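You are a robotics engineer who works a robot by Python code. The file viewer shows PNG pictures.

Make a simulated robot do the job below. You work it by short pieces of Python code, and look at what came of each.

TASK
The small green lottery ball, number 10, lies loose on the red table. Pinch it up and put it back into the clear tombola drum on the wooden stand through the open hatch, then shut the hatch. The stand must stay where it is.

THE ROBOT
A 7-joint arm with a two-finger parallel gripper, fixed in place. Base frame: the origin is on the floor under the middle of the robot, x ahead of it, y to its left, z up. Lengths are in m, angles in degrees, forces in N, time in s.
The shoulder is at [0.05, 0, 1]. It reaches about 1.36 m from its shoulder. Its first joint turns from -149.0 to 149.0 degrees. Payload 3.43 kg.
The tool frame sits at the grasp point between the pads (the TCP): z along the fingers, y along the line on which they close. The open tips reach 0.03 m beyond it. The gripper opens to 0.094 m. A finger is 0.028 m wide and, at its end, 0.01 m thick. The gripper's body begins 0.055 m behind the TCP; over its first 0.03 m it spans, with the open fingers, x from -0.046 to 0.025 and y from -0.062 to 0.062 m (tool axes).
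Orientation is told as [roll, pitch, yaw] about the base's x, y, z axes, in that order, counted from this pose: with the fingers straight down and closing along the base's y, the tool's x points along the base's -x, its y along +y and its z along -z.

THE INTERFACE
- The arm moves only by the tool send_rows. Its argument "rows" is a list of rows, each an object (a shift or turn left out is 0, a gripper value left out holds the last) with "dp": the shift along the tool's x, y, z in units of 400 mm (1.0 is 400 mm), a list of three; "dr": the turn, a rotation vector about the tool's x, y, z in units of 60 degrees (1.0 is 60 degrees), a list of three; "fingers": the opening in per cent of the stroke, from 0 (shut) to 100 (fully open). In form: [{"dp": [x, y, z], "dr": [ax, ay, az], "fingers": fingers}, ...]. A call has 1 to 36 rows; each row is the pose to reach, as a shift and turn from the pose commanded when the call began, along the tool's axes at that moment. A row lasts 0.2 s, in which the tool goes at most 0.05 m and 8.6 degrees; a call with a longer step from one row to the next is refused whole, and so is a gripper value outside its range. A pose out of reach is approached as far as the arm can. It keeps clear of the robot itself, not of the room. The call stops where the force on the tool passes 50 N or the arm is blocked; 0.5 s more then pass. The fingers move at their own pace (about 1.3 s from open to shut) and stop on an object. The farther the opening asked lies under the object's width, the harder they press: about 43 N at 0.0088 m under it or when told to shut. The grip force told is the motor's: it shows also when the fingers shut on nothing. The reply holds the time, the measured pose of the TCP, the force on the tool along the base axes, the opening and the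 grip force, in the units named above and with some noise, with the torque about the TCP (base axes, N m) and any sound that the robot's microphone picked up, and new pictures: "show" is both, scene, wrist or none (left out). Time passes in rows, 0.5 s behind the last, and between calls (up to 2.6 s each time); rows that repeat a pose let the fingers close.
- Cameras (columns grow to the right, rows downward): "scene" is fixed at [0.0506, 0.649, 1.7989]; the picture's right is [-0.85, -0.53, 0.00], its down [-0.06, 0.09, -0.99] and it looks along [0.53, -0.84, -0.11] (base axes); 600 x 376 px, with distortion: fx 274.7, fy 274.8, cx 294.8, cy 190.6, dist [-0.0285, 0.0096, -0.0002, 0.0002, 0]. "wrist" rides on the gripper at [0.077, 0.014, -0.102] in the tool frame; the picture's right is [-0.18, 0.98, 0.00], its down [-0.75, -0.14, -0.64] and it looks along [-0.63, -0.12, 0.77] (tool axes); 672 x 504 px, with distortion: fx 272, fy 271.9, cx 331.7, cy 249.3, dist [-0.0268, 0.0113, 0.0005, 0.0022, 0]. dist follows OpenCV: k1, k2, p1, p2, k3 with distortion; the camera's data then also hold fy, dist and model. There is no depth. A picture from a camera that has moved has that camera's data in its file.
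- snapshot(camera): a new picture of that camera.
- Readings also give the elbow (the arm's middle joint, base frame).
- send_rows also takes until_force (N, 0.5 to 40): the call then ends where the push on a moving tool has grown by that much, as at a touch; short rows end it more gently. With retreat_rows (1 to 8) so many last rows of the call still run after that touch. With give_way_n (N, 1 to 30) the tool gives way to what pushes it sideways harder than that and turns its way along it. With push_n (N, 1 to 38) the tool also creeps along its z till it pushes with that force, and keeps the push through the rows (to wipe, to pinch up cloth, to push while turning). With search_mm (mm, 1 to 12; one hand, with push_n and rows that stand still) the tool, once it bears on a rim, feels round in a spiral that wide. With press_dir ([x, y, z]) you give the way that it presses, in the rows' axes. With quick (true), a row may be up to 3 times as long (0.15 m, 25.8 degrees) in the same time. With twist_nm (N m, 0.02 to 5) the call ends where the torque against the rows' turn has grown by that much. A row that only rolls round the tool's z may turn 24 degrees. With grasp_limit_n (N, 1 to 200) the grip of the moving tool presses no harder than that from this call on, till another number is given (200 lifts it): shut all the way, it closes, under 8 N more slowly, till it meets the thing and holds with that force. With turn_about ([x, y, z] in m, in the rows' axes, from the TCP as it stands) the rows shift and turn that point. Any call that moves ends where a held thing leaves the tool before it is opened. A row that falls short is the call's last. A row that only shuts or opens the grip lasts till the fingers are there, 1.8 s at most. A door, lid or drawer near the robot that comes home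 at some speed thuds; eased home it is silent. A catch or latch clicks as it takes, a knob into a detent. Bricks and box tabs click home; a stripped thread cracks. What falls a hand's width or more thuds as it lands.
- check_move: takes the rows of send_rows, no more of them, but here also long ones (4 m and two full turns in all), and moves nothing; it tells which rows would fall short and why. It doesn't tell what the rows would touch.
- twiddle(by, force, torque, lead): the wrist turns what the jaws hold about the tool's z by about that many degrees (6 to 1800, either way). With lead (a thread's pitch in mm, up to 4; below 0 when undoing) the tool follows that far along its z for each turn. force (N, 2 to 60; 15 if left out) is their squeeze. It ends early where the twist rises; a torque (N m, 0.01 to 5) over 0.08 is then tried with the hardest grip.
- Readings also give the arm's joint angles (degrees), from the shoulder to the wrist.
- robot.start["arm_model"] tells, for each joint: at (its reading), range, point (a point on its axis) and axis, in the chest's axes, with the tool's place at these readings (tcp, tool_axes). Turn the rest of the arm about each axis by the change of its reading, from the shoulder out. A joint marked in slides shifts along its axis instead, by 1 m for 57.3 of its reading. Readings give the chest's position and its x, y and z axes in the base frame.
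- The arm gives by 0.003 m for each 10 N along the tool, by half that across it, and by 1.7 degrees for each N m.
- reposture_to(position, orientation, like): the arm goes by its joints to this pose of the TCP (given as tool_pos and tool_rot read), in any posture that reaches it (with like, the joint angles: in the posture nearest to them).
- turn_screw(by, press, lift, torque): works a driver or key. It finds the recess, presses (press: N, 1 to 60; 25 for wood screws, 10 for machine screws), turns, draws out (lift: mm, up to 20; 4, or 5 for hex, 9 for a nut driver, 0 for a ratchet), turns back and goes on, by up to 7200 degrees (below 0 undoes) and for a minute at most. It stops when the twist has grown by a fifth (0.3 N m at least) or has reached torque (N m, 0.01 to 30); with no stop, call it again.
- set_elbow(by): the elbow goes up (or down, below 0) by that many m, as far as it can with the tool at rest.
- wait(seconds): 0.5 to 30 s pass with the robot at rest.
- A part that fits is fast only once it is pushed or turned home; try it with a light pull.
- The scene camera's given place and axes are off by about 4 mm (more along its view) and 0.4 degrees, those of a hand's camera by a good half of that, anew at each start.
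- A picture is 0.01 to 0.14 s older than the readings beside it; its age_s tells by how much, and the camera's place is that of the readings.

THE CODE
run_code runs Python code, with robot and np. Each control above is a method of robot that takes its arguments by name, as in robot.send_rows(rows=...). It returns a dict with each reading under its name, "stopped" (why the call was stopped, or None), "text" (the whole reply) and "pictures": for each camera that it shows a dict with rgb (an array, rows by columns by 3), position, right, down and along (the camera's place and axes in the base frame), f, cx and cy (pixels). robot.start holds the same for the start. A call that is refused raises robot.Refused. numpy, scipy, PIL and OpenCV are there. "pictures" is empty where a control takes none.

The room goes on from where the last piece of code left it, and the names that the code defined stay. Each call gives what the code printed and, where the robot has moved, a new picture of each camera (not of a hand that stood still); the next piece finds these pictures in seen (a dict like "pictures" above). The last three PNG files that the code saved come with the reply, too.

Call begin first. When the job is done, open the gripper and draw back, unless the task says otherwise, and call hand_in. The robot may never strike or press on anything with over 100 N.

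Request:
begin()

```text
The code runs in /workdir/runs/start0.
time: 0.0
tool_pos: [0.9791, 0.0837, 1.1374]
tool_rot: [0.0, -0.1, 0.0]
wrist_force: [0.6, 0.2, -0.5]
torque: [-0.06, 0.01, 0.05]
opening: 0.0939
grasp_force: 0.1
joint angles: [-5.2, 109.9, 14.9, 13.3, 0.0, -109.9, 5.2]
elbow: [0.8848, 0.0729, 1.3042]
chest position: [-0.0005, 0.001, 1.0]
chest axes: [[1.0, 0.0, 0.0], [0.0, 1.0, 0.0], [0.0, 0.0, 1.0]]
at 0 s; pictures: scene, wrist
```

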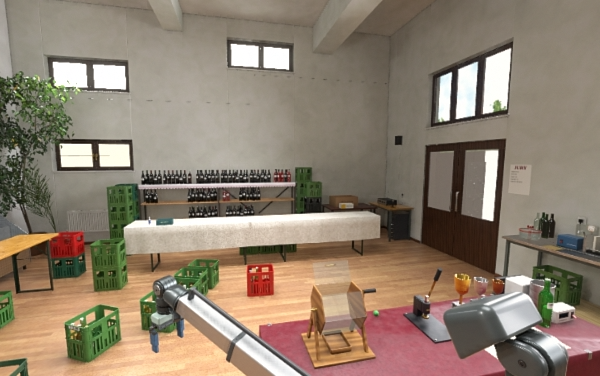

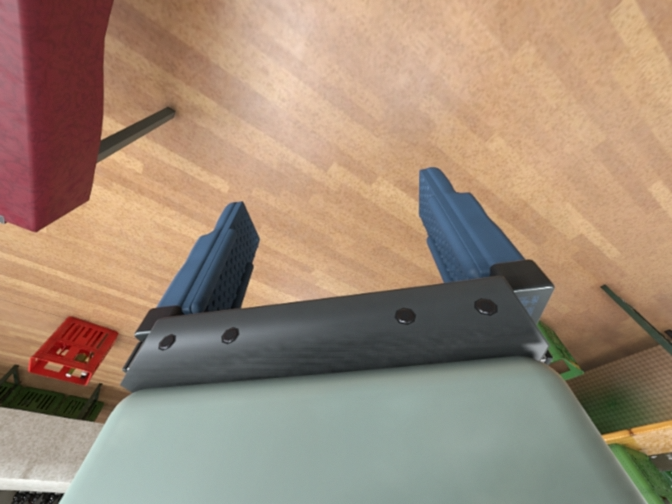

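```python
from PIL import Image
import cv2, json
s=robot.start
print({k:v for k,v in s.items() if k not in ('pictures','text')})
print(s['text'])
for k,p in s['pictures'].items():
    print(k,{a:b for a,b in p.items() if a!='rgb'})
im=Image.fromarray(s['pictures']['scene']['rgb'])
im.crop((250,240,450,376)).resize((1200,816),Image.LANCZOS).save('c.png')
im.resize((1500,940),Image.LANCZOS).save('d.png')
```

```text
{'stopped': None, 'time': 0.0, 'tool_pos': [0.9791, 0.0837, 1.1374], 'tool_rot': [0.0, -0.1, 0.0], 'wrist_force': [0.6, 0.2, -0.5], 'torque': [-0.06, 0.01, 0.05], 'opening': 0.0939, 'grasp_force': 0.1, 'joint angles': [-5.2, 109.9, 14.9, 13.3, 0.0, -109.9, 5.2], 'elbow': [0.8848, 0.0729, 1.3042], 'chest position': [-0.0005, 0.001, 1.0], 'chest axes': [[1.0, 0.0, 0.0], [0.0, 1.0, 0.0], [0.0, 0.0, 1.0]], 'arm_model': {'at': [-5.16, 109.86, 14.91, 13.27, 0.0, -109.85, 5.16], 'range': [[-147.0, 147.0], [38.0, 138.0], [0.0, 19.0], [0.0, 19.0], [-164.0, 164.0], [-115.0, 115.0], [-172.0, 172.0]], 'point': [[0.05, 0.0, -0.13], [0.05, 0.0, 0.0], [0.6498, 0.0542, 0.2175], [0.8856, 0.0755, 0.303], [0.8856, 0.0755, 0.303], [0.9792, 0.084, 0.3369], [0.9792, 0.084, 0.2719]], 'axis': [[0.0, 0.0, -1.0], [0.09, -0.9959, 0.0], [0.9367, 0.0846, 0.3397], [0.9367, 0.0846, 0.3397], [0.9367, 0.0846, 0.3397], [0.09, -0.9959, 0.0], [0.0001, 0.0, -1.0]], 'slides': [False, False, True, True, False, False, False], 'tcp': [0.9792, 0.0839, 0.1369], 'tool_axes': [[-1.0, 0.0, -0.0001], [0.0, 1.0, 0.0], [0.0001, 0.0, -1.0]]}}
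time: 0.0
tool_pos: [0.9791, 0.0837, 1.1374]
tool_rot: [0.0, -0.1, 0.0]
wrist_force: [0.6, 0.2, -0.5]
torque: [-0.06, 0.01, 0.05]
opening: 0.0939
grasp_force: 0.1
joint angles: [-5.2, 109.9, 14.9, 13.3, 0.0, -109.9, 5.2]
elbow: [0.8848, 0.0729, 1.3042]
chest position: [-0.0005, 0.001, 1.0]
chest axes: [[1.0, 0.0, 0.0], [0.0, 1.0, 0.0], [0.0, 0.0, 1.0]]
scene {'position': array([0.0506, 0.649 , 1.7989]), 'right': array([-0.8463, -0.5326,  0.    ]), 'down': array([-0.0589,  0.0936, -0.9939]), 'along': array([ 0.5294, -0.8412, -0.1106]), 'f': 274.7, 'cx': 294.8, 'cy': 190.6, 'fy': 274.8, 'dist': array([-0.0285,  0.0096, -0.0002,  0.0002,  0.    ]), 'model': 'radial', 'age_s': 0.077}
wrist {'position': array([0.9005, 0.0996, 1.2398]), 'right': array([ 0.1829,  0.9831, -0.0012]), 'down': array([ 0.7544, -0.1395,  0.6414]), 'along': array([ 0.6304, -0.1182, -0.7672]), 'f': 272.0, 'cx': 331.7, 'cy': 249.3, 'fy': 271.9, 'dist': array([-0.0268,  0.0113,  0.0005,  0.0022,  0.    ]), 'model': 'radial', 'age_s': 0.035}
at 0 s; pictures: c.png, d.png
```

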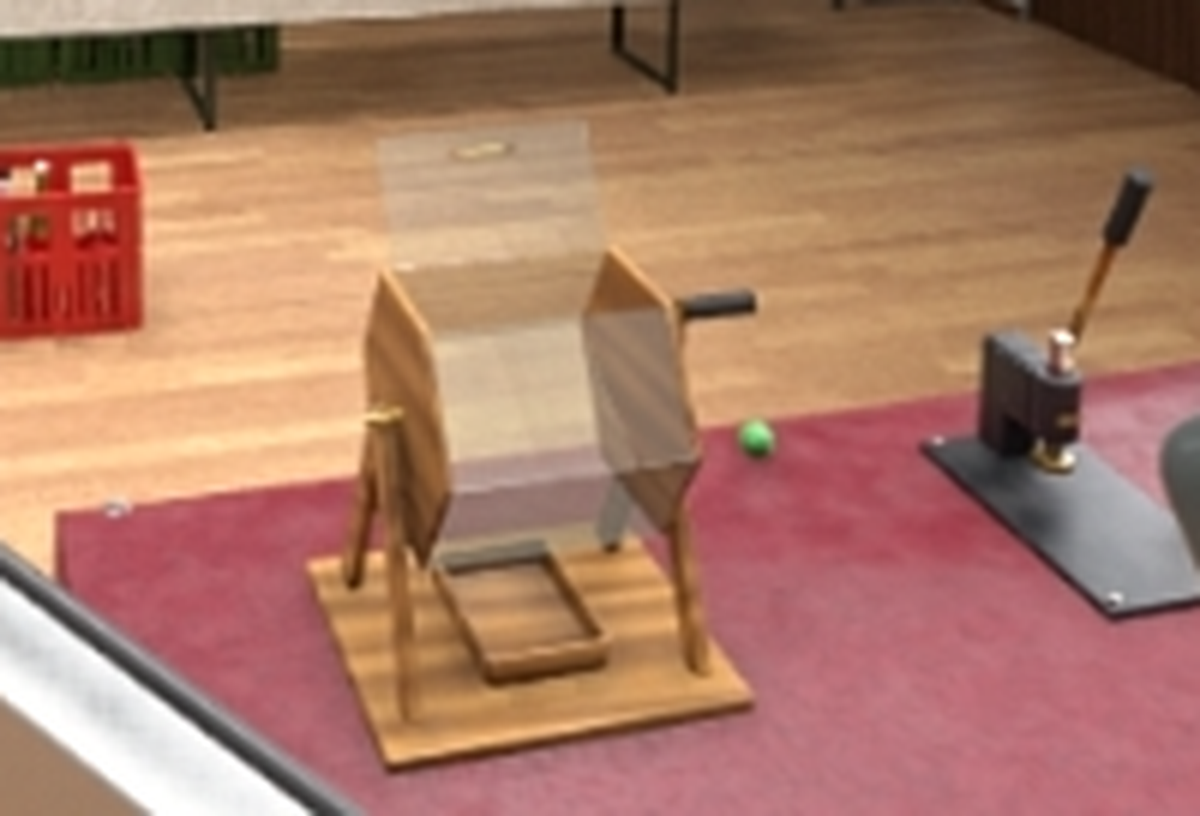

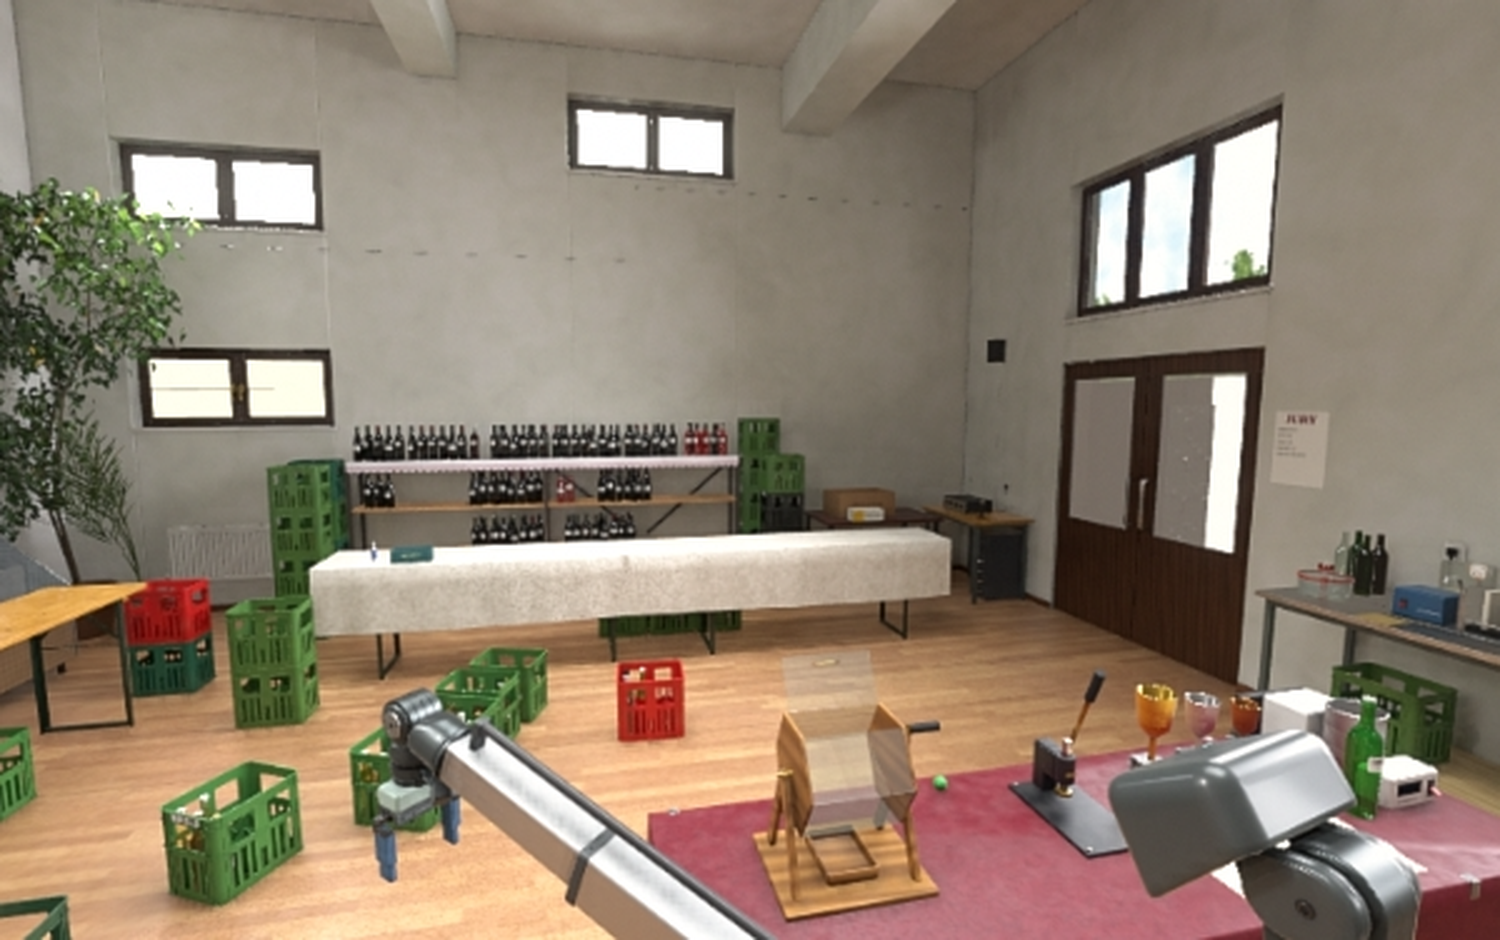

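```python
from scipy.spatial.transform import Rotation as Rot
R0=np.diag([-1.,1,-1])
def rpy2R(r): return Rot.from_euler('xyz',r,degrees=True).as_matrix()@R0
def R2rpy(R): return Rot.from_matrix(R@R0.T).as_euler('xyz',degrees=True)
def K(p): return np.array([[p['f'],0,p['cx']],[0,p.get('fy',p['f']),p['cy']],[0,0,1.]])
def ray(p,u,v):
    n=cv2.undistortPoints(np.array([[[u,v]]],float),K(p),np.array(p['dist'],float))[0,0]
    d=n[0]*np.array(p['right'])+n[1]*np.array(p['down'])+np.array(p['along'])
    return np.array(p['position']),d/np.linalg.norm(d)
def onz(p,u,v,z):
    o,d=ray(p,u,v); return o+d*(z-o[2])/d[2]
def proj(p,X):
    X=np.atleast_2d(np.array(X,float))-p['position']
    C=np.stack([X@p['right'],X@p['down'],X@p['along']],1)
    return cv2.projectPoints(C,np.zeros(3),np.zeros(3),K(p),np.array(p['dist'],float))[0][:,0]
def tri(obs):
    A=np.zeros((3,3));b=np.zeros(3)
    rs=[ray(*o) for o in obs]
    for o,d in rs:
        M=np.eye(3)-np.outer(d,d);A+=M;b+=M@o
    X=np.linalg.solve(A,b)
    return X,[float(np.linalg.norm(np.cross(X-o,d))) for o,d in rs]
S0=s['pictures']['scene'];W0=s['pictures']['wrist']
def c(x,y): return 250+(x+.5)/6-.5,240+(y+.5)/6-.5
for z in (0.72,0.8,0.9):
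    print(z)
    for n,q in dict(ball=(757,440),b1=(307,565),b2=(388,765),b3=(754,700),corner=(57,513),press=(920,445),press2=(1115,615)).items():
        print(n,onz(S0,*c(*q),z).round(3))
for z in (0.72,0.8,0.9): print(onz(W0,35,230,z),onz(W0,3,0,z))
```

```text
0.72
ball [ 0.539 -1.207  0.72 ]
b1 [ 0.87  -0.722  0.72 ]
b2 [ 0.665 -0.519  0.72 ]
b3 [ 0.416 -0.769  0.72 ]
corner [ 1.149 -0.654  0.72 ]
press [ 0.372 -1.297  0.72 ]
press2 [ 0.144 -1.076  0.72 ]
0.8
ball [ 0.503 -1.07   0.8  ]
b1 [ 0.809 -0.621  0.8  ]
b2 [ 0.62  -0.433  0.8  ]
b3 [ 0.389 -0.664  0.8  ]
corner [ 1.067 -0.558  0.8  ]
press [ 0.348 -1.153  0.8  ]
press2 [ 0.137 -0.949  0.8  ]
0.9
ball [ 0.457 -0.898  0.9  ]
b1 [ 0.733 -0.494  0.9  ]
b2 [ 0.563 -0.324  0.9  ]
b3 [ 0.355 -0.532  0.9  ]
corner [ 0.966 -0.437  0.9  ]
press [ 0.318 -0.972  0.9  ]
press2 [ 0.128 -0.789  0.9  ]
[ 1.13774688 -0.67165746  0.72      ] [ 0.78934938 -0.35592339  0.72      ]
[ 1.10123331 -0.55295681  0.8       ] [ 0.80645605 -0.2858159   0.8       ]
[ 1.05559136 -0.404581    0.9       ] [ 0.8278394  -0.19818155  0.9       ]
at 0 s; pictures: none, as the robot has not moved
```

```python
last=robot.start
cmd=[np.array(last['tool_pos']),rpy2R(last['tool_rot'])]
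def ori(az,tilt,roll=0):
    return Rot.from_euler('z',az,degrees=True).as_matrix()@Rot.from_euler('y',-tilt,degrees=True).as_matrix()@R0@Rot.from_euler('z',roll,degrees=True).as_matrix()
def mkrows(p,R,step=0.03,astep=5,fingers=None,frm=None):
    p0,Rc=frm or cmd
    dp=Rc.T@(np.array(p,float)-p0); rv=Rot.from_matrix(Rc.T@R).as_rotvec(degrees=True)
    n=int(max(1,np.ceil(np.linalg.norm(dp)/step),np.ceil(np.linalg.norm(rv)/astep)))
    rows=[]
    for i in range(1,n+1):
        r={'dp':list(map(float,dp*i/n/0.4)),'dr':list(map(float,rv*i/n/60))}
        if fingers is not None: r['fingers']=fingers
        rows.append(r)
    return rows
def rep(r):
    print({k:r.get(k) for k in ('stopped','time','tool_pos','tool_rot','wrist_force','opening','grasp_force','joint angles')})
    extra=[l for l in r['text'].split('\n') if not any(l.startswith(k) for k in ('time','tool_pos','tool_rot','wrist_force','torque','opening','grasp_force','joint angles','elbow','chest'))]
    if extra: print('  ',extra)
def go(p,R=None,step=0.03,astep=5,fingers=None,quiet=False,**kw):
    global last
    if R is None: R=cmd[1]
    p=np.array(p,float)
    rows=mkrows(p,R,step,astep,fingers)
    if len(rows)>36:
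        pm=(p+cmd[0])/2; Rm=cmd[1]@Rot.from_rotvec(Rot.from_matrix(cmd[1].T@R).as_rotvec()/2).as_matrix()
        r=go(pm,Rm,step,astep,fingers,quiet,**kw)
        if r['stopped']: return r
        return go(p,R,step,astep,fingers,quiet,**kw)
    r=robot.send_rows(rows=rows,**kw); last=r
    if r['stopped'] or np.linalg.norm(np.array(r['tool_pos'])-p)>0.006:
        cmd[0]=np.array(r['tool_pos']);cmd[1]=rpy2R(r['tool_rot']); print('RESYNC')
    else: cmd[0]=p;cmd[1]=R
    if not quiet or r['stopped']: rep(r)
    return r
def chk(p,R,frm=None):
    r=robot.check_move(rows=mkrows(p,R,0.05,8.5)[:36]); print(r['text'] if isinstance(r,dict) else r)
def pol(az,r,z): return np.array([0.05+r*np.cos(np.radians(az)),r*np.sin(np.radians(az)),z])
def snap(cam):
    return robot.snapshot(camera=cam)['pictures'][cam]
def crop(p,box,k,name,grid=None):
    im=Image.fromarray(p['rgb']).crop(box); im=im.resize((im.width*k,im.height*k),Image.BICUBIC); im.save(name); return im
chk(pol(-18,0.8,1.28),ori(-50,25))
r=go(pol(-18,0.8,1.28),ori(-50,25))
```

```text
every row is in reach
{'stopped': None, 'time': 3.5, 'tool_pos': [0.812, -0.2476, 1.2793], 'tool_rot': [0.0, -24.8, -49.9], 'wrist_force': [0.3, 0.3, -0.8], 'opening': 0.0939, 'grasp_force': 0.0, 'joint angles': [14.5, 122.2, 11.2, 9.7, -14.3, -101.2, 29.9]}
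   ["joints allow a turn about the tool's z of: [140.0, -200.0]"]
at 3 s; pictures: scene, wrist
```

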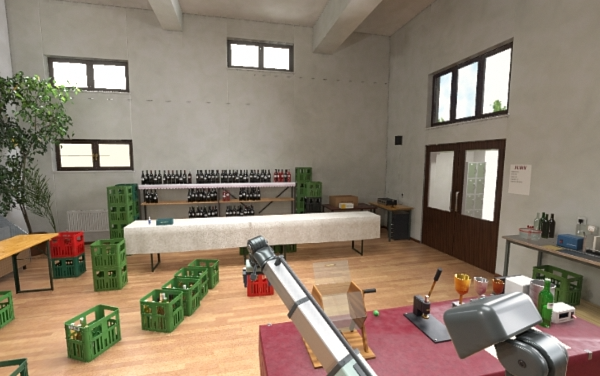

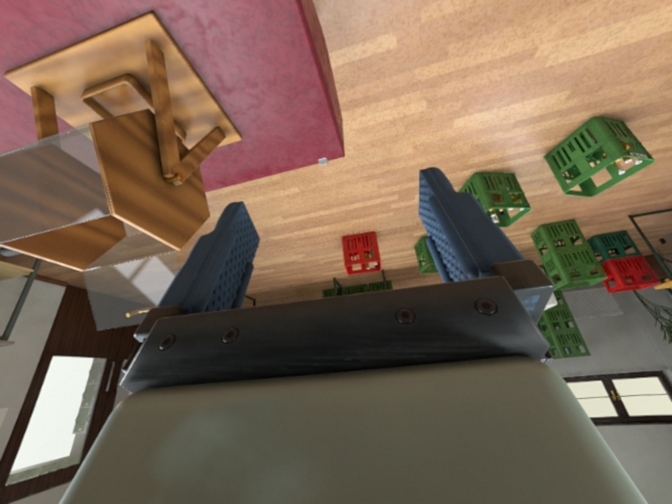

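```python
W1=seen['wrist']
crop(W1,(0,0,360,350),3,'c.png')
```

```text
at 3 s; pictures: c.png
```

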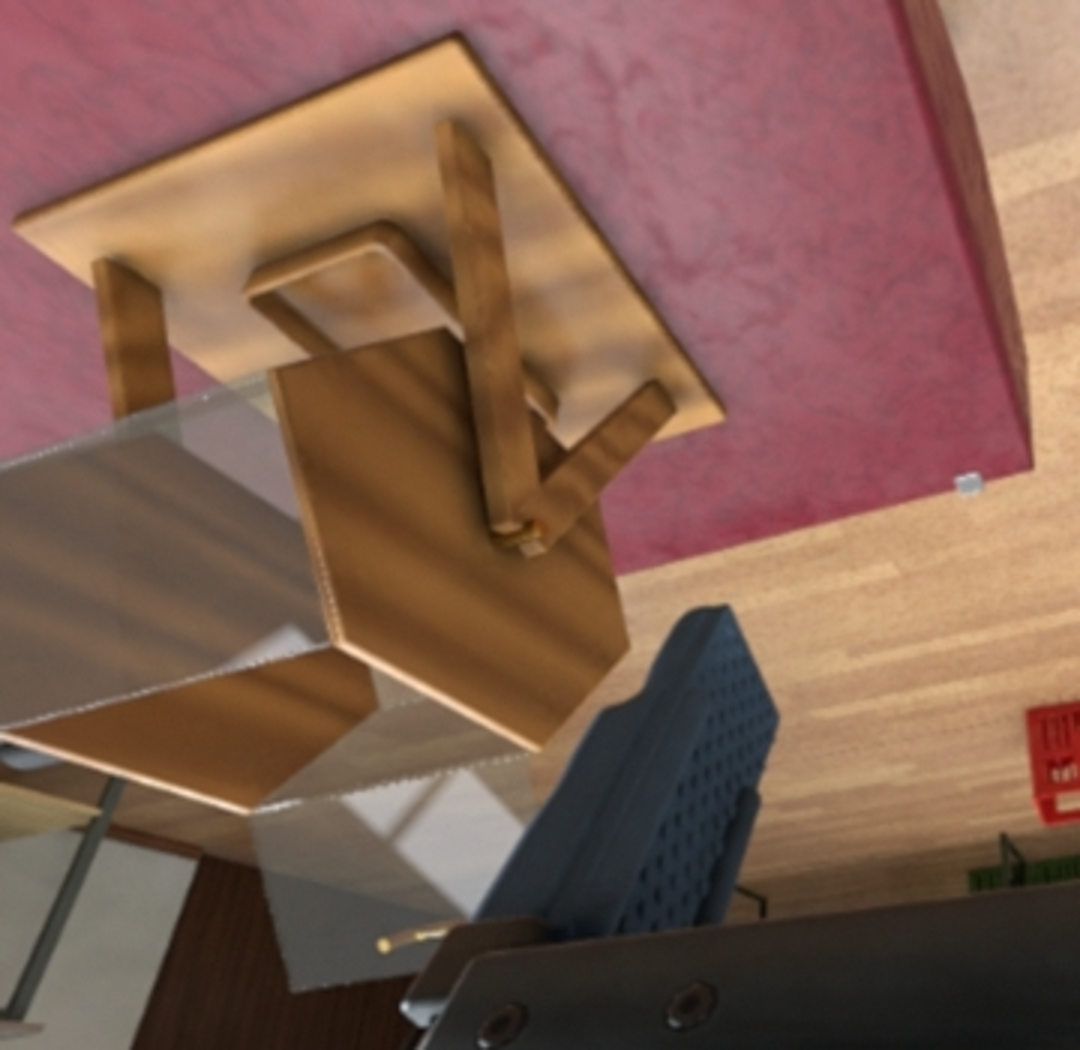

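```python
def c1(x,y): return (x+.5)/3-.5,(y+.5)/3-.5
P={}
for n,(a,b) in dict(b1=((307,562),(724,417)),b2=((388,762),(457,37)),b3=((754,697),(14,224)),corner=((57,513),(1032,467)),clip=((117,509),(968,484)),
   hingeL=((384,270),(540,750)),hingeR=((612,247),(250,812)),frontL=((431,332),(335,643)),frontR=((672,305),(0,735)),hatchR=((587,121),(292,992)),axleL=((380,415),(525,535)),lowL=((448,492),(274,372))).items():
    X,e=tri([(S0,*c(*a)),(W1,*c1(*b))]);P[n]=X;print(n,X.round(3),np.round(e,4))
print(onz(S0,*c(757,440),P['clip'][2]+0.015))
```

```text
b1 [ 0.843 -0.683  0.758] [0.0035 0.0035]
b2 [ 0.644 -0.483  0.759] [0.0021 0.0021]
b3 [ 0.404 -0.724  0.761] [0.003 0.003]
corner [ 1.134 -0.639  0.734] [0.0012 0.0012]
clip [ 1.094 -0.695  0.723] [0.0029 0.0029]
hingeL [ 0.75  -0.662  1.103] [0.0041 0.0041]
hingeR [ 0.587 -0.826  1.102] [0.0047 0.0047]
frontL [ 0.657 -0.577  1.103] [0.0033 0.0033]
frontR [ 0.497 -0.741  1.102] [0.0047 0.0047]
hatchR [ 0.629 -0.859  1.212] [0.0057 0.0057]
axleL [ 0.722 -0.607  0.991] [0.0032 0.0032]
lowL [ 0.615 -0.53   0.992] [0.0039 0.0039]
[ 0.53057957 -1.17617807  0.7381007 ]
at 3 s; pictures: none, as the robot has not moved
```

```python
r=go(pol(-35,0.62,1.27),ori(-50,24),quiet=True)
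r=go(pol(-62,0.62,1.25),ori(-62,22))
```

```text
{'stopped': None, 'time': 8.3, 'tool_pos': [0.3417, -0.5468, 1.2509], 'tool_rot': [-0.2, -21.9, -61.9], 'wrist_force': [0.3, -0.1, 0.2], 'opening': 0.0939, 'grasp_force': 0.1, 'joint angles': [61.9, 128.7, 6.3, 5.0, -0.2, -106.8, -0.1]}
   ["joints allow a turn about the tool's z of: [170.0, -170.0]"]
at 8 s; pictures: scene, wrist
```

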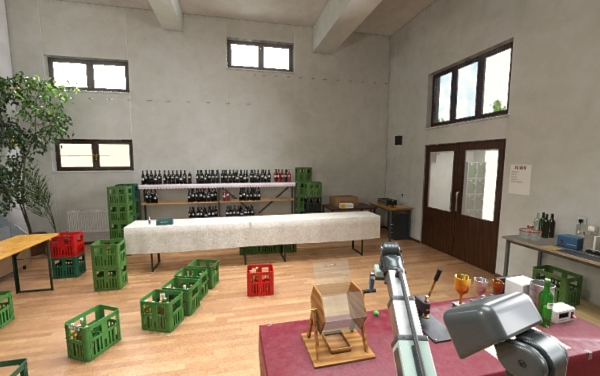

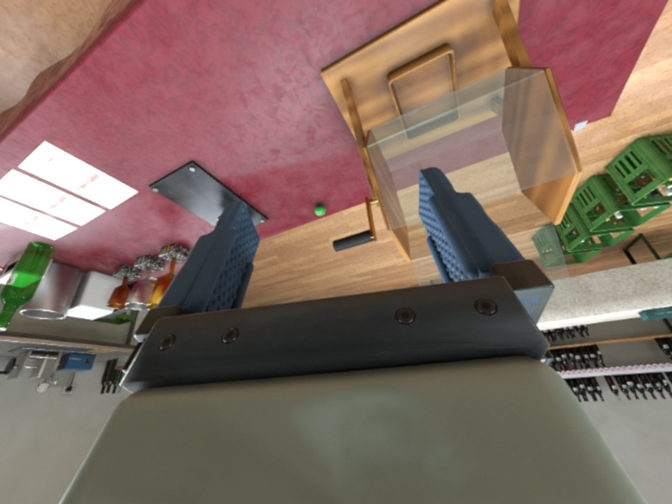

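```python
W2=seen['wrist']
crop(W2,(290,0,620,320),4,'c.png')
def green(p,guess,w=14):
    u,v=map(int,guess); a=p['rgb'][max(0,v-w):v+w,max(0,u-w):u+w].astype(float)
    m=(a[...,1]>a[...,0]*1.05)&(a[...,1]>a[...,2]*1.05)
    ys,xs=np.nonzero(m); return xs.mean()+max(0,u-w),ys.mean()+max(0,v-w),2*np.sqrt(m.sum()/np.pi)
g2=green(W2,(320,210),10);g0=green(S0,(376,313),5);print(g2,g0)
print(tri([(S0,*g0[:2]),(W2,*g2[:2])]))
print('crank tip',tri([(S0,*c(752,300)),(W2,334,245)]))
print('crank root',tri([(S0,*c(685,308)),(W2,372,235)]))
print('press',tri([(S0,*c(1115,615)),(W2,193,161)]),tri([(S0,*c(920,445)),(W2,268,219)]))
print(onz(W2,150,186,0.745))
```

```text
(np.float64(319.5816326530612), np.float64(209.9387755102041), np.float64(11.170383851240114)) (np.float64(375.65), np.float64(312.4), np.float64(5.046265044040321))
(array([ 0.53625994, -1.18125517,  0.73952707]), [0.0035625788871231387, 0.003562578887123014])
crank tip (array([ 0.46238864, -0.86887263,  1.06026126]), [0.003755649297383518, 0.003755649297383524])
crank root (array([ 0.50368226, -0.79246664,  1.0760156 ]), [0.0055085752295847504, 0.005508575229584406])
press (array([ 0.14322919, -1.05860449,  0.73062175]), [0.0006264724709409606, 0.0006264724709409045]) (array([ 0.37753138, -1.33402336,  0.69963324]), [0.00023654234175777357, 0.0002365423417580352])
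[ 0.01818845 -1.17490042  0.745     ]
at 8 s; pictures: c.png
```

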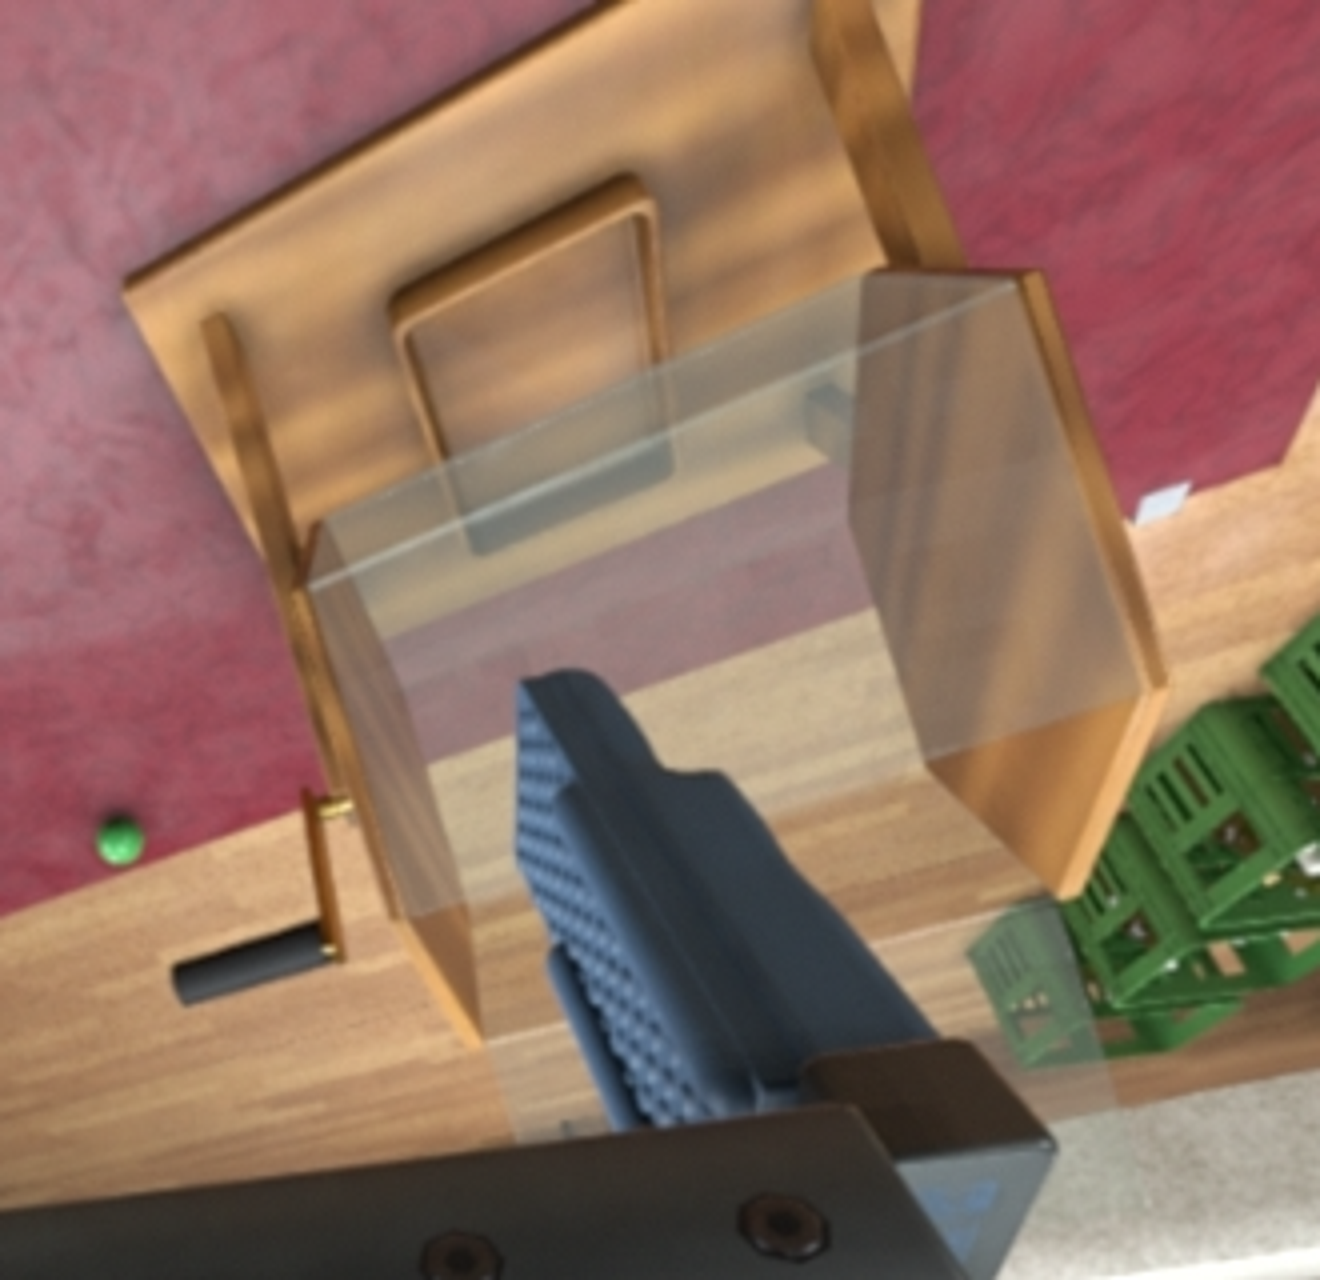

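```python
r=go(pol(-73,0.88,1.2),ori(-73,10))
W3=seen['wrist']
```

```text
{'stopped': None, 'time': 10.9, 'tool_pos': [0.3079, -0.8418, 1.2011], 'tool_rot': [-0.1, -10.1, -72.6], 'wrist_force': [0.3, -0.8, -0.2], 'opening': 0.0939, 'grasp_force': 0.0, 'joint angles': [72.9, 115.2, 13.0, 11.8, -0.2, -105.1, -0.2]}
   ["joints allow a turn about the tool's z of: [170.0, -170.0]"]
at 11 s; pictures: scene, wrist
```

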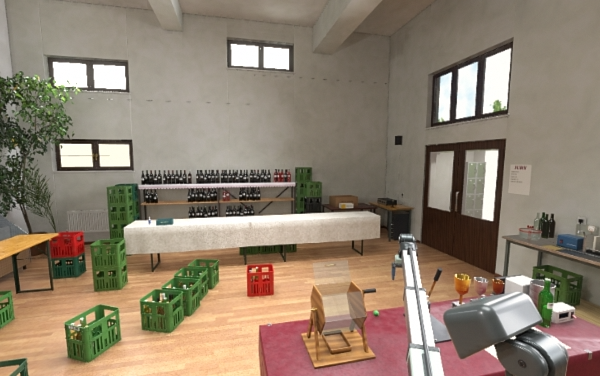

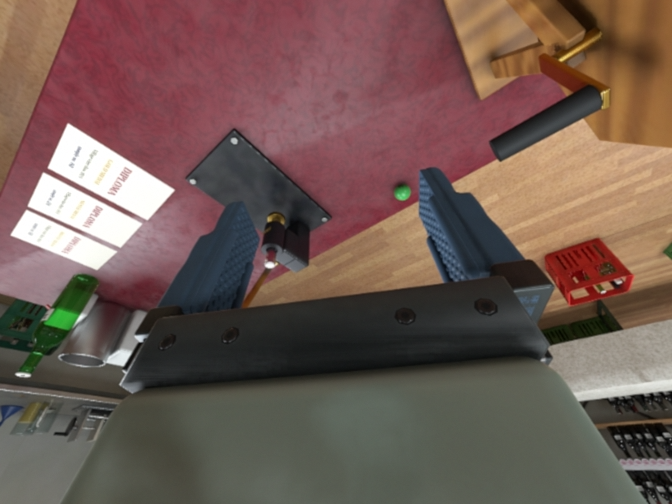

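```python
g3=green(W3,(402,192),12);print(g3)
B,e=tri([(W3,*g3[:2]),(W2,*g2[:2])]);print(B,e, g3[2]/272*np.linalg.norm(B-W3['position']))
print(tri([(W3,*g3[:2]),(S0,*g0[:2])]))
print('crank tip',tri([(W3,495,149),(W2,334,245)]))
print('crank root',tri([(W3,597,98),(W2,371,235)]))
print('axle end',tri([(W3,548,63),(W2,368,202)]))
print('press',tri([(W3,234,128),(W2,193,161)]),tri([(W3,333,217),(W2,268,219)]),tri([(W3,186,179),(W2,150,186)]))
print('press head',tri([(W3,271,263),(S0,*c(1062,338))]))
print('base corner',onz(W3,480,99,0.755))
for q in [(336,243),(440,190),(560,100)]: print('edge',onz(W3,*q,0.74))
crop(W3,(360,0,672,230),4,'c.png')
```

```text
code7:7: RuntimeWarning: Mean of empty slice.
  ys,xs=np.nonzero(m); return xs.mean()+max(0,u-w),ys.mean()+max(0,v-w),2*np.sqrt(m.sum()/np.pi)
numpy/_core/_methods.py:144: RuntimeWarning: invalid value encountered in scalar divide
  ret = ret.dtype.type(ret / rcount)
(np.float64(nan), np.float64(nan), np.float64(0.0))
[nan nan nan] [nan, nan] nan
(array([nan, nan, nan]), [nan, nan])
crank tip (array([ 0.3035, -0.4445,  1.3167]), [2.9477150031614684e-16, 3.330097603562667e-16])
crank root (array([ 0.3035, -0.4445,  1.3167]), [3.2805877107969186e-16, 3.8205465408813814e-16])
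axle end (array([ 0.3035, -0.4445,  1.3167]), [5.468791740777248e-17, 4.0348151578047517e-17])
press (array([ 0.3035, -0.4445,  1.3167]), [2.1686455714420527e-16, 1.5432899040417823e-16]) (array([ 0.3035, -0.4445,  1.3167]), [8.584723108877697e-16, 8.520853116345522e-16]) (array([ 0.3035, -0.4445,  1.3167]), [3.090082299663614e-15, 3.2548968718712667e-15])
press head (array([-0.15974894,  3.50657609,  3.17770883]), [0.06690703387643564, 0.06690703387643564])
base corner [ 0.77003845 -0.68203927  0.755     ]
edge [ 0.67334034 -1.39172306  0.74      ]
edge [ 0.89884624 -0.98397371  0.74      ]
edge [ 0.97330834 -0.6358284   0.74      ]
at 11 s; pictures: c.png
```

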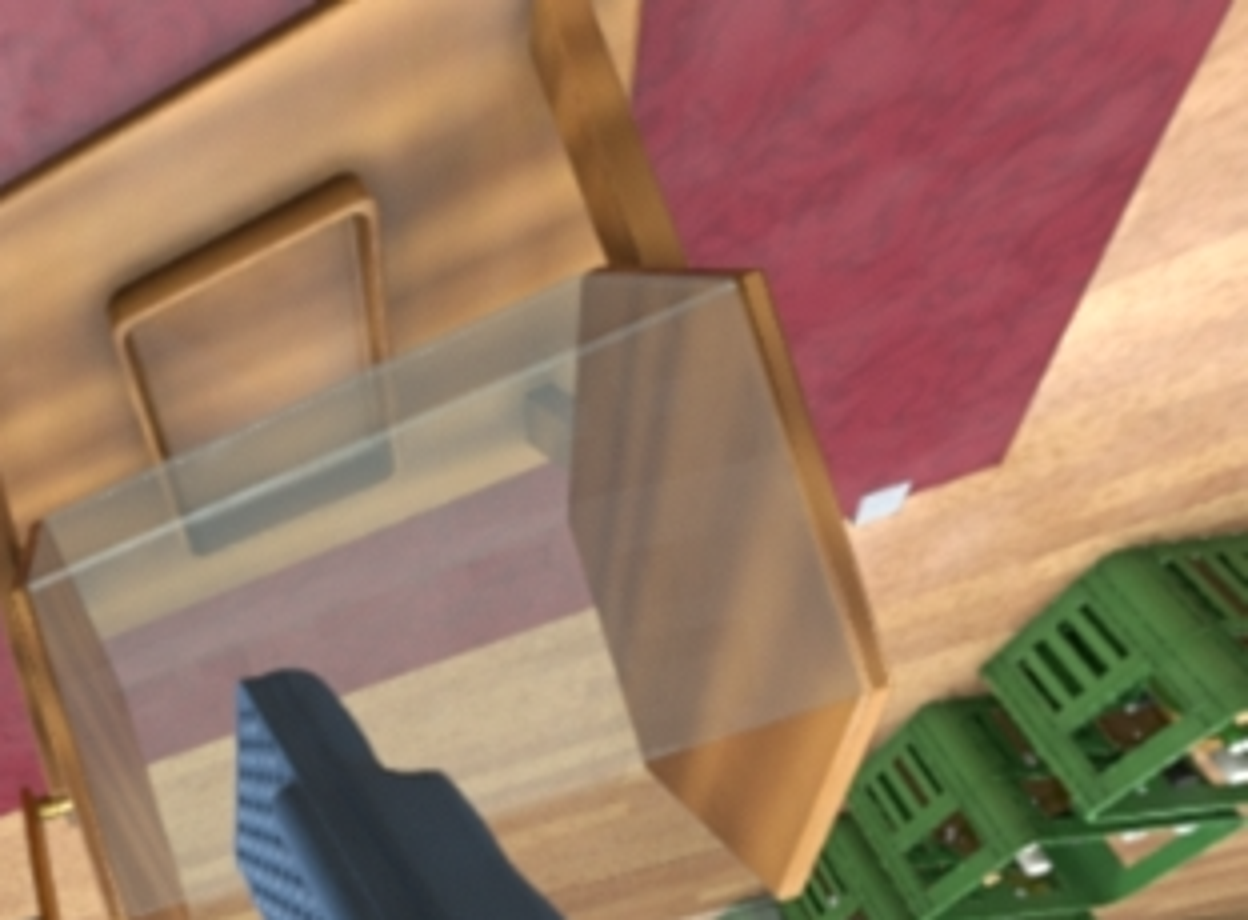

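```python
W3=seen['wrist'];print(W3['position'])
g3=green(W3,(402,192),12);print(g3)
B,e=tri([(W3,*g3[:2]),(W2,*g2[:2])]);print(B,e, g3[2]/272*np.linalg.norm(B-W3['position']))
print(tri([(W3,*g3[:2]),(S0,*g0[:2])]))
print('crank tip',tri([(W3,495,149),(W2,334,245)]))
print('crank root',tri([(W3,597,98),(W2,371,235)]))
print('axle end',tri([(W3,548,63),(W2,368,202)]))
print('press',tri([(W3,234,128),(W2,193,161)]),tri([(W3,333,217),(W2,268,219)]),tri([(W3,186,179),(W2,150,186)]))
print('press head',tri([(W3,271,263),(S0,*c(1062,338))]))
print('base corner',onz(W3,480,99,0.755))
for q in [(336,243),(440,190),(560,100)]: print('edge',onz(W3,*q,0.74))
crop(W3,(360,0,672,230),4,'c.png')
```

```text
[ 0.2943 -0.7485  1.2886]
(np.float64(401.9611650485437), np.float64(192.16504854368932), np.float64(16.195287778099022))
[ 0.51996541 -1.12387421  0.78433728] [0.0016121601482165559, 0.0016121601482165964] 0.03976871020832112
(array([ 0.52337057, -1.13610994,  0.7659864 ]), [0.002726882578952849, 0.00272688257895287])
crank tip (array([ 0.45941442, -0.8557067 ,  1.07080413]), [0.0004683361619648259, 0.00046833616196458033])
crank root (array([ 0.51182764, -0.80619708,  1.07252412]), [0.0001332529282232389, 0.00013325292822326907])
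axle end (array([ 0.51343011, -0.80315901,  1.0002034 ]), [0.0015231587095531575, 0.0015231587095531776])
press (array([ 0.15406537, -1.01133299,  0.77566763]), [0.0018907102964327177, 0.0018907102964326517]) (array([ 0.36859557, -1.22402139,  0.77618455]), [0.0003997367569433576, 0.00039973675694349826]) (array([ 0.02955923, -1.14136863,  0.77224618]), [0.001994491267890611, 0.0019944912678907475])
press head (array([ 0.22489609, -1.25519446,  0.91077306]), [0.0011966881188977178, 0.001196688118897856])
base corner [ 0.60960117 -0.91761674  0.755     ]
edge [ 0.39665987 -1.36428897  0.74      ]
edge [ 0.63256048 -1.13983046  0.74      ]
edge [ 0.77697221 -0.90630518  0.74      ]
at 11 s; pictures: c.png
```

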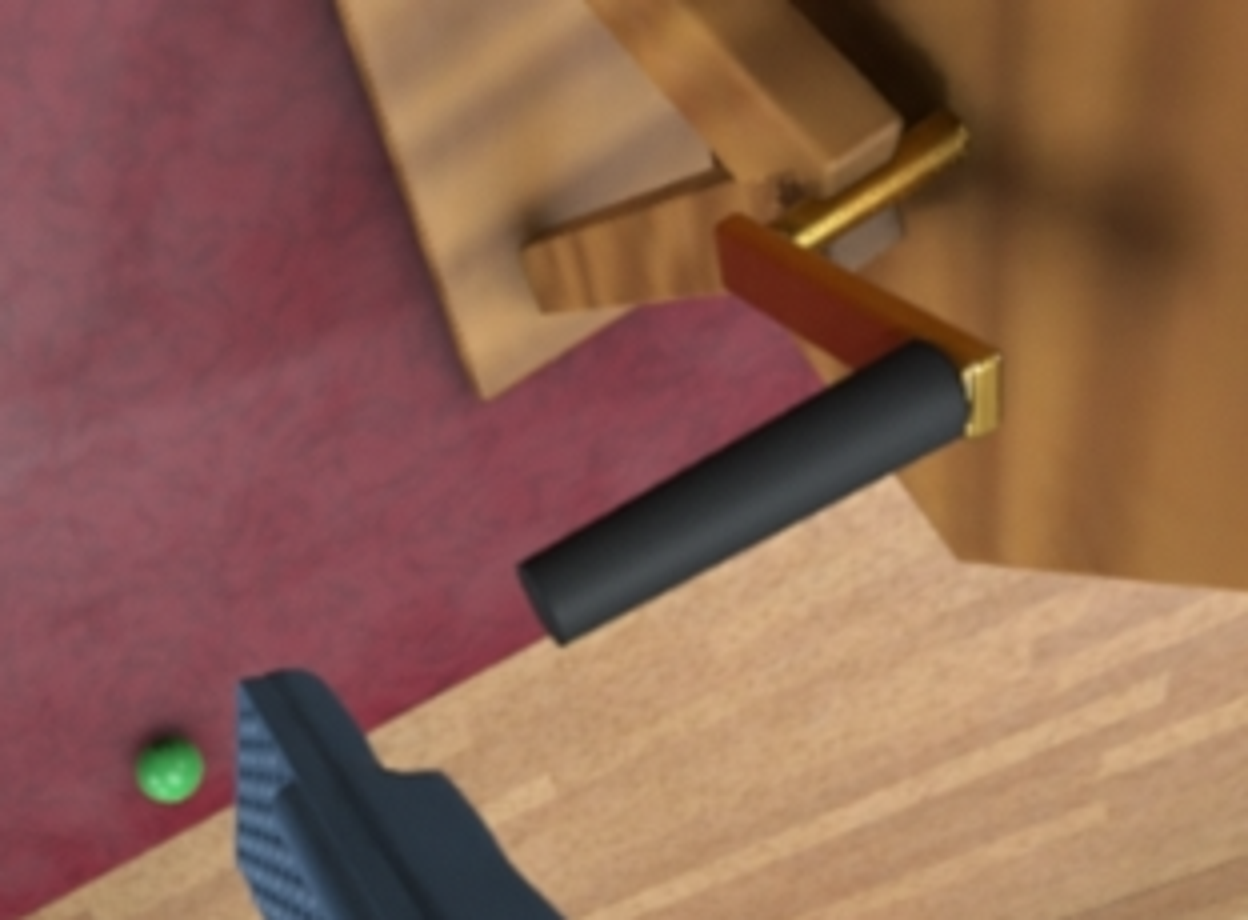

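```python
SH=np.array([0.05,0,1.0])
CR=[np.array([0.459,-0.856,1.071]),np.array([0.512,-0.806,1.073]),np.array([0.513,-0.803,1.0])]
def segd(a,b,q):
    t=np.clip((q-a)@(b-a)/((b-a)@(b-a)),0,1); return np.linalg.norm(a+t*(b-a)-q)
def clear(p,R,pts=None):
    pts=pts or CR
    w=p-0.2*R[:,2]; cam=p+R@np.array([0.077,0.014,-0.102])
    return min(segd(SH,w,q) for q in pts),min(segd(w,p,q) for q in pts),min(np.linalg.norm(cam-q) for q in pts),np.linalg.norm(w-SH)
def pathclear(way,pts=None):
    p0,Rc=cmd
    for p,R in way:
        rv=Rot.from_matrix(Rc.T@R).as_rotvec()
        a=np.array([clear(p0+(p-p0)*t,Rc@Rot.from_rotvec(rv*t).as_matrix(),pts) for t in np.linspace(0,1,15)])
        print('arm,hand,cam',a.min(0)[:3].round(3),'len',a[:,3].max().round(3)); p0,Rc=p,R
Rg=ori(-35,30)
B=np.array([0.52,-1.125,0.782])
way=[(pol(-73,1.08,1.08),ori(-55,20)),(B-0.16*Rg[:,2],Rg)]
pathclear(way+[(B,Rg)])
for p,R in way: r=go(p,R,step=0.025)
```

```text
arm,hand,cam [0.234 0.162 0.182] len 1.05
arm,hand,cam [0.133 0.187 0.162] len 1.076
arm,hand,cam [0.122 0.188 0.199] len 1.137
{'stopped': None, 'time': 13.4, 'tool_pos': [0.367, -1.0337, 1.08], 'tool_rot': [-0.1, -19.8, -54.9], 'wrist_force': [-1.2, -0.4, 0.0], 'opening': 0.0939, 'grasp_force': 0.1, 'joint angles': [74.2, 104.8, 16.3, 15.2, 6.4, -85.9, -18.7]}
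   ["joints allow a turn about the tool's z of: [190.0, -150.0]"]
{'stopped': None, 'time': 15.5, 'tool_pos': [0.4529, -1.0792, 0.9205], 'tool_rot': [0.0, -30.1, -35.1], 'wrist_force': [0.0, -0.1, 0.8], 'opening': 0.0939, 'grasp_force': 0.2, 'joint angles': [72.5, 95.0, 17.0, 15.9, 18.8, -71.3, -39.8]}
   ["joints allow a turn about the tool's z of: [210.0, -130.0]"]
at 15 s; pictures: scene, wrist
```

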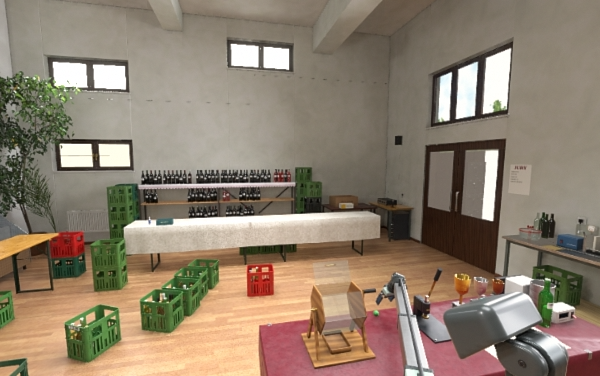

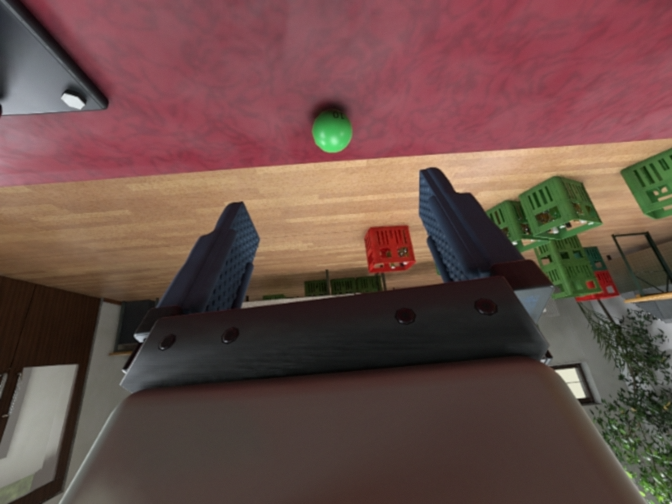

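```python
W4=seen['wrist']
def sph(p,guess,w):
    u,v=map(int,guess); a=p['rgb'].astype(float)
    m=(a[...,1]>a[...,0]*1.0)&(a[...,1]>a[...,2]*1.0)
    mm=np.zeros_like(m); mm[max(0,v-w):v+w,max(0,u-w):u+w]=True; m&=mm
    cs,_=cv2.findContours(m.astype(np.uint8),cv2.RETR_EXTERNAL,cv2.CHAIN_APPROX_NONE)
    ct=max(cs,key=cv2.contourArea)[:,0]
    D=np.array([ray(p,*q)[1] for q in ct])
    keep=np.ones(len(D),bool)
    for i in range(4):
        n=np.linalg.lstsq(D[keep],np.ones(keep.sum()),rcond=None)[0]
        res=D@n-1; keep=np.abs(res)<2*res[keep].std()+1e-9
    al=np.arccos(1/np.linalg.norm(n))+0.5/272*0.85; d=n/np.linalg.norm(n)
    uv=proj(p,p['position']+d)[0]
    return uv,al,d
uv4,al4,d4=sph(W4,(332,131),30);uv3,al3,d3=sph(W3,(402,192),13)
print(uv4,al4,uv3,al3)
for obs in ([(W4,*uv4),(W3,*uv3)],[(W4,*uv4),(W2,*g2[:2])],[(W4,*uv4),(W3,*uv3),(W2,*g2[:2])]):
    X,e=tri(obs);print(X,e,2*np.sin(al4)*np.linalg.norm(X-W4['position']),2*np.sin(al3)*np.linalg.norm(X-W3['position']))
print(tri([(W4,108,104),(W3,333,217)]))
print(tri([(W4,73,100),(W3,325,219)]))
crop(W4,(282,81,382,181),8,'c.png')
```

```text
[331.69906993 131.73777928] 0.0670228528018123 [401.92713589 192.1820498 ] 0.028095222323702835
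[ 0.51945395 -1.12514514  0.78060761] [0.0007645217744245705, 0.0007645217744251282] 0.036758895300661204 0.03771436239043206
[ 0.52090954 -1.12564584  0.78142629] [0.002266722886619865, 0.002266722886619691] 0.03682428729062524 0.03772289481699195
[ 0.52019198 -1.12526311  0.78178714] [0.0019707752944056528, 0.0008549156246573058, 0.002612467993932105] 0.03671328348651306 0.03768190675747846
(array([ 0.36811832, -1.22597871,  0.7722564 ]), [0.0018525517690530726, 0.0018525517690528713])
(array([ 0.34835055, -1.2300613 ,  0.7782644 ]), [0.0009415379757589579, 0.0009415379757588205])
at 15 s; pictures: c.png
```

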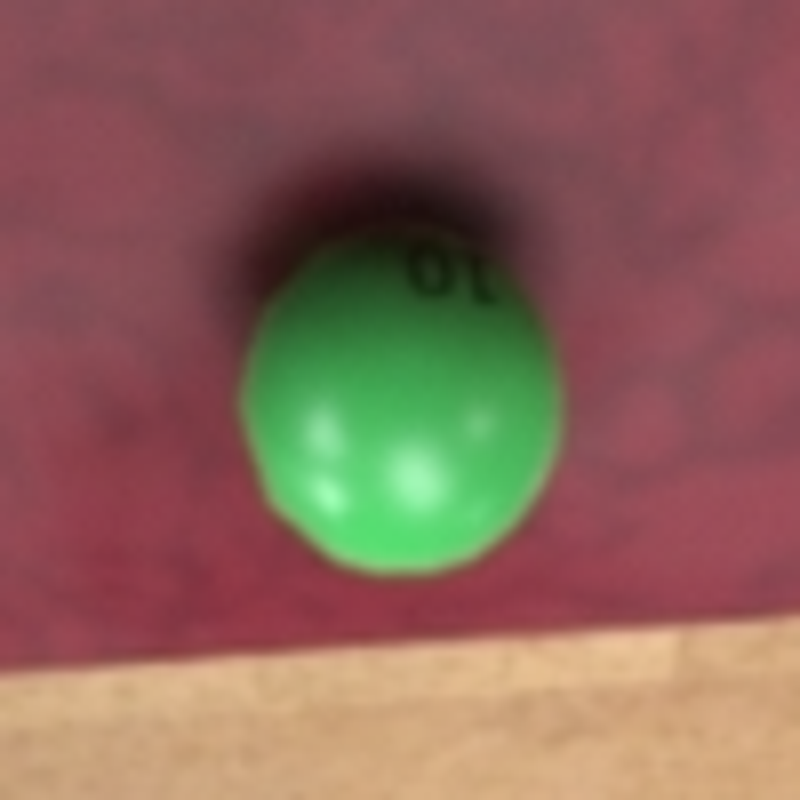

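```python
B=np.array([0.520,-1.125,0.781])
r=go(B-0.07*Rg[:,2],Rg,step=0.015,fingers=65)
robot.wait(seconds=0.5)
W5=snap('wrist')
q=proj(W5,B)[0];print(q)
uv5,al5,d5=sph(W5,q,42);print(uv5,al5)
for obs in ([(W5,*uv5),(W4,*uv4)],[(W5,*uv5),(W4,*uv4),(W3,*uv3)]):
    X,e=tri(obs);print(X,e,2*np.sin(al5)*np.linalg.norm(X-W5['position']),2*np.sin(al4)*np.linalg.norm(X-W4['position']))
    print(rpy2R(r['tool_rot']).T@(X-r['tool_pos']))
```

```text
{'stopped': None, 'time': 17.2, 'tool_pos': [0.491, -1.1042, 0.8414], 'tool_rot': [0.0, -30.1, -35.1], 'wrist_force': [0.6, 0.2, 0.1], 'opening': 0.061, 'grasp_force': 0.0, 'joint angles': [71.1, 90.8, 17.9, 16.9, 18.7, -66.8, -39.8]}
   ["joints allow a turn about the tool's z of: [210.0, -130.0]"]
[332.15377368 171.61318505]
[332.40500609 172.1875369 ] 0.09578813300802673
[ 0.51294294 -1.11911667  0.78816342] [0.00019730968365864687, 0.00019730968365852959] 0.0339044285205223 0.03520194462391662
[0.00374645 0.00041324 0.05936267]
[ 0.51851327 -1.12387856  0.78248168] [0.00037994400608783554, 0.0009710418297145868, 0.0007022362052167184] 0.03567740533667823 0.03643749435072333
[ 0.00028421 -0.00027973  0.06793699]
at 18 s; pictures: scene, wrist
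```

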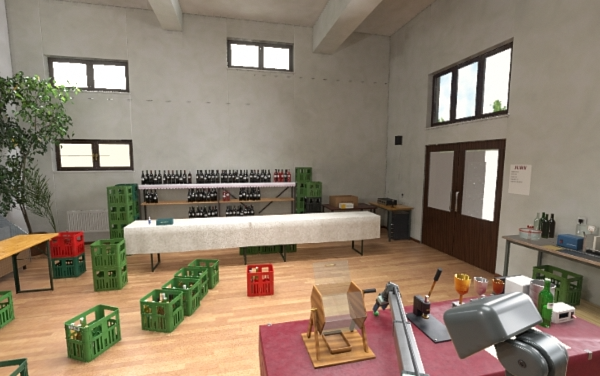

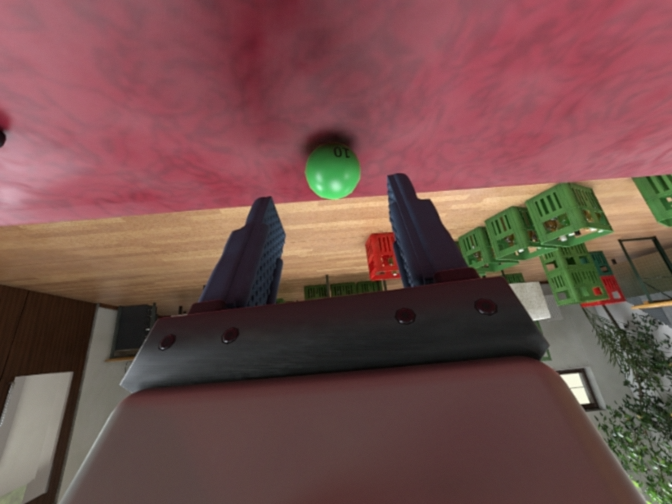

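```python
B=np.array([0.5187,-1.1243,0.782])
r=go(B-0.019*Rg[:,2],Rg,step=0.006,until_force=4)
W6=snap('wrist')
q=proj(W6,B)[0];print(q)
uv6,al6,d6=sph(W6,q,52);print(uv6,al6)
for obs in ([(W6,*uv6),(W5,*uv5),(W4,*uv4)],[(W6,*uv6),(W5,*uv5),(W4,*uv4),(W3,*uv3)]):
    X,e=tri(obs);print(X,e,2*np.sin(al6)*np.linalg.norm(X-W6['position']))
    print(rpy2R(r['tool_rot']).T@(X-r['tool_pos']))
```

```text
{'stopped': None, 'time': 20.1, 'tool_pos': [0.5102, -1.1187, 0.7989], 'tool_rot': [0.0, -30.1, -35.1], 'wrist_force': [0.7, -0.5, 0.0], 'opening': 0.061, 'grasp_force': 0.0, 'joint angles': [70.4, 88.6, 18.5, 17.4, 18.8, -64.5, -39.9]}
   ["joints allow a turn about the tool's z of: [210.0, -130.0]"]
[330.83098728 213.19927709]
[333.77884715 212.67121303] 0.12027146493052654
[ 0.51757871 -1.12240242  0.78327299] [0.0009085026444819031, 0.0007046533324002812, 0.0007007761927373211] 0.034089792718277875
[0.00077246 0.00121366 0.01761497]
[ 0.51874895 -1.12362859  0.78236194] [0.0010617839622070206, 0.0004020575829212813, 0.0009721598908998336, 0.0009233132738833952] 0.03455013550391426
[-0.00020894  0.00088337  0.01923691]
at 20 s; pictures: scene, wrist
```

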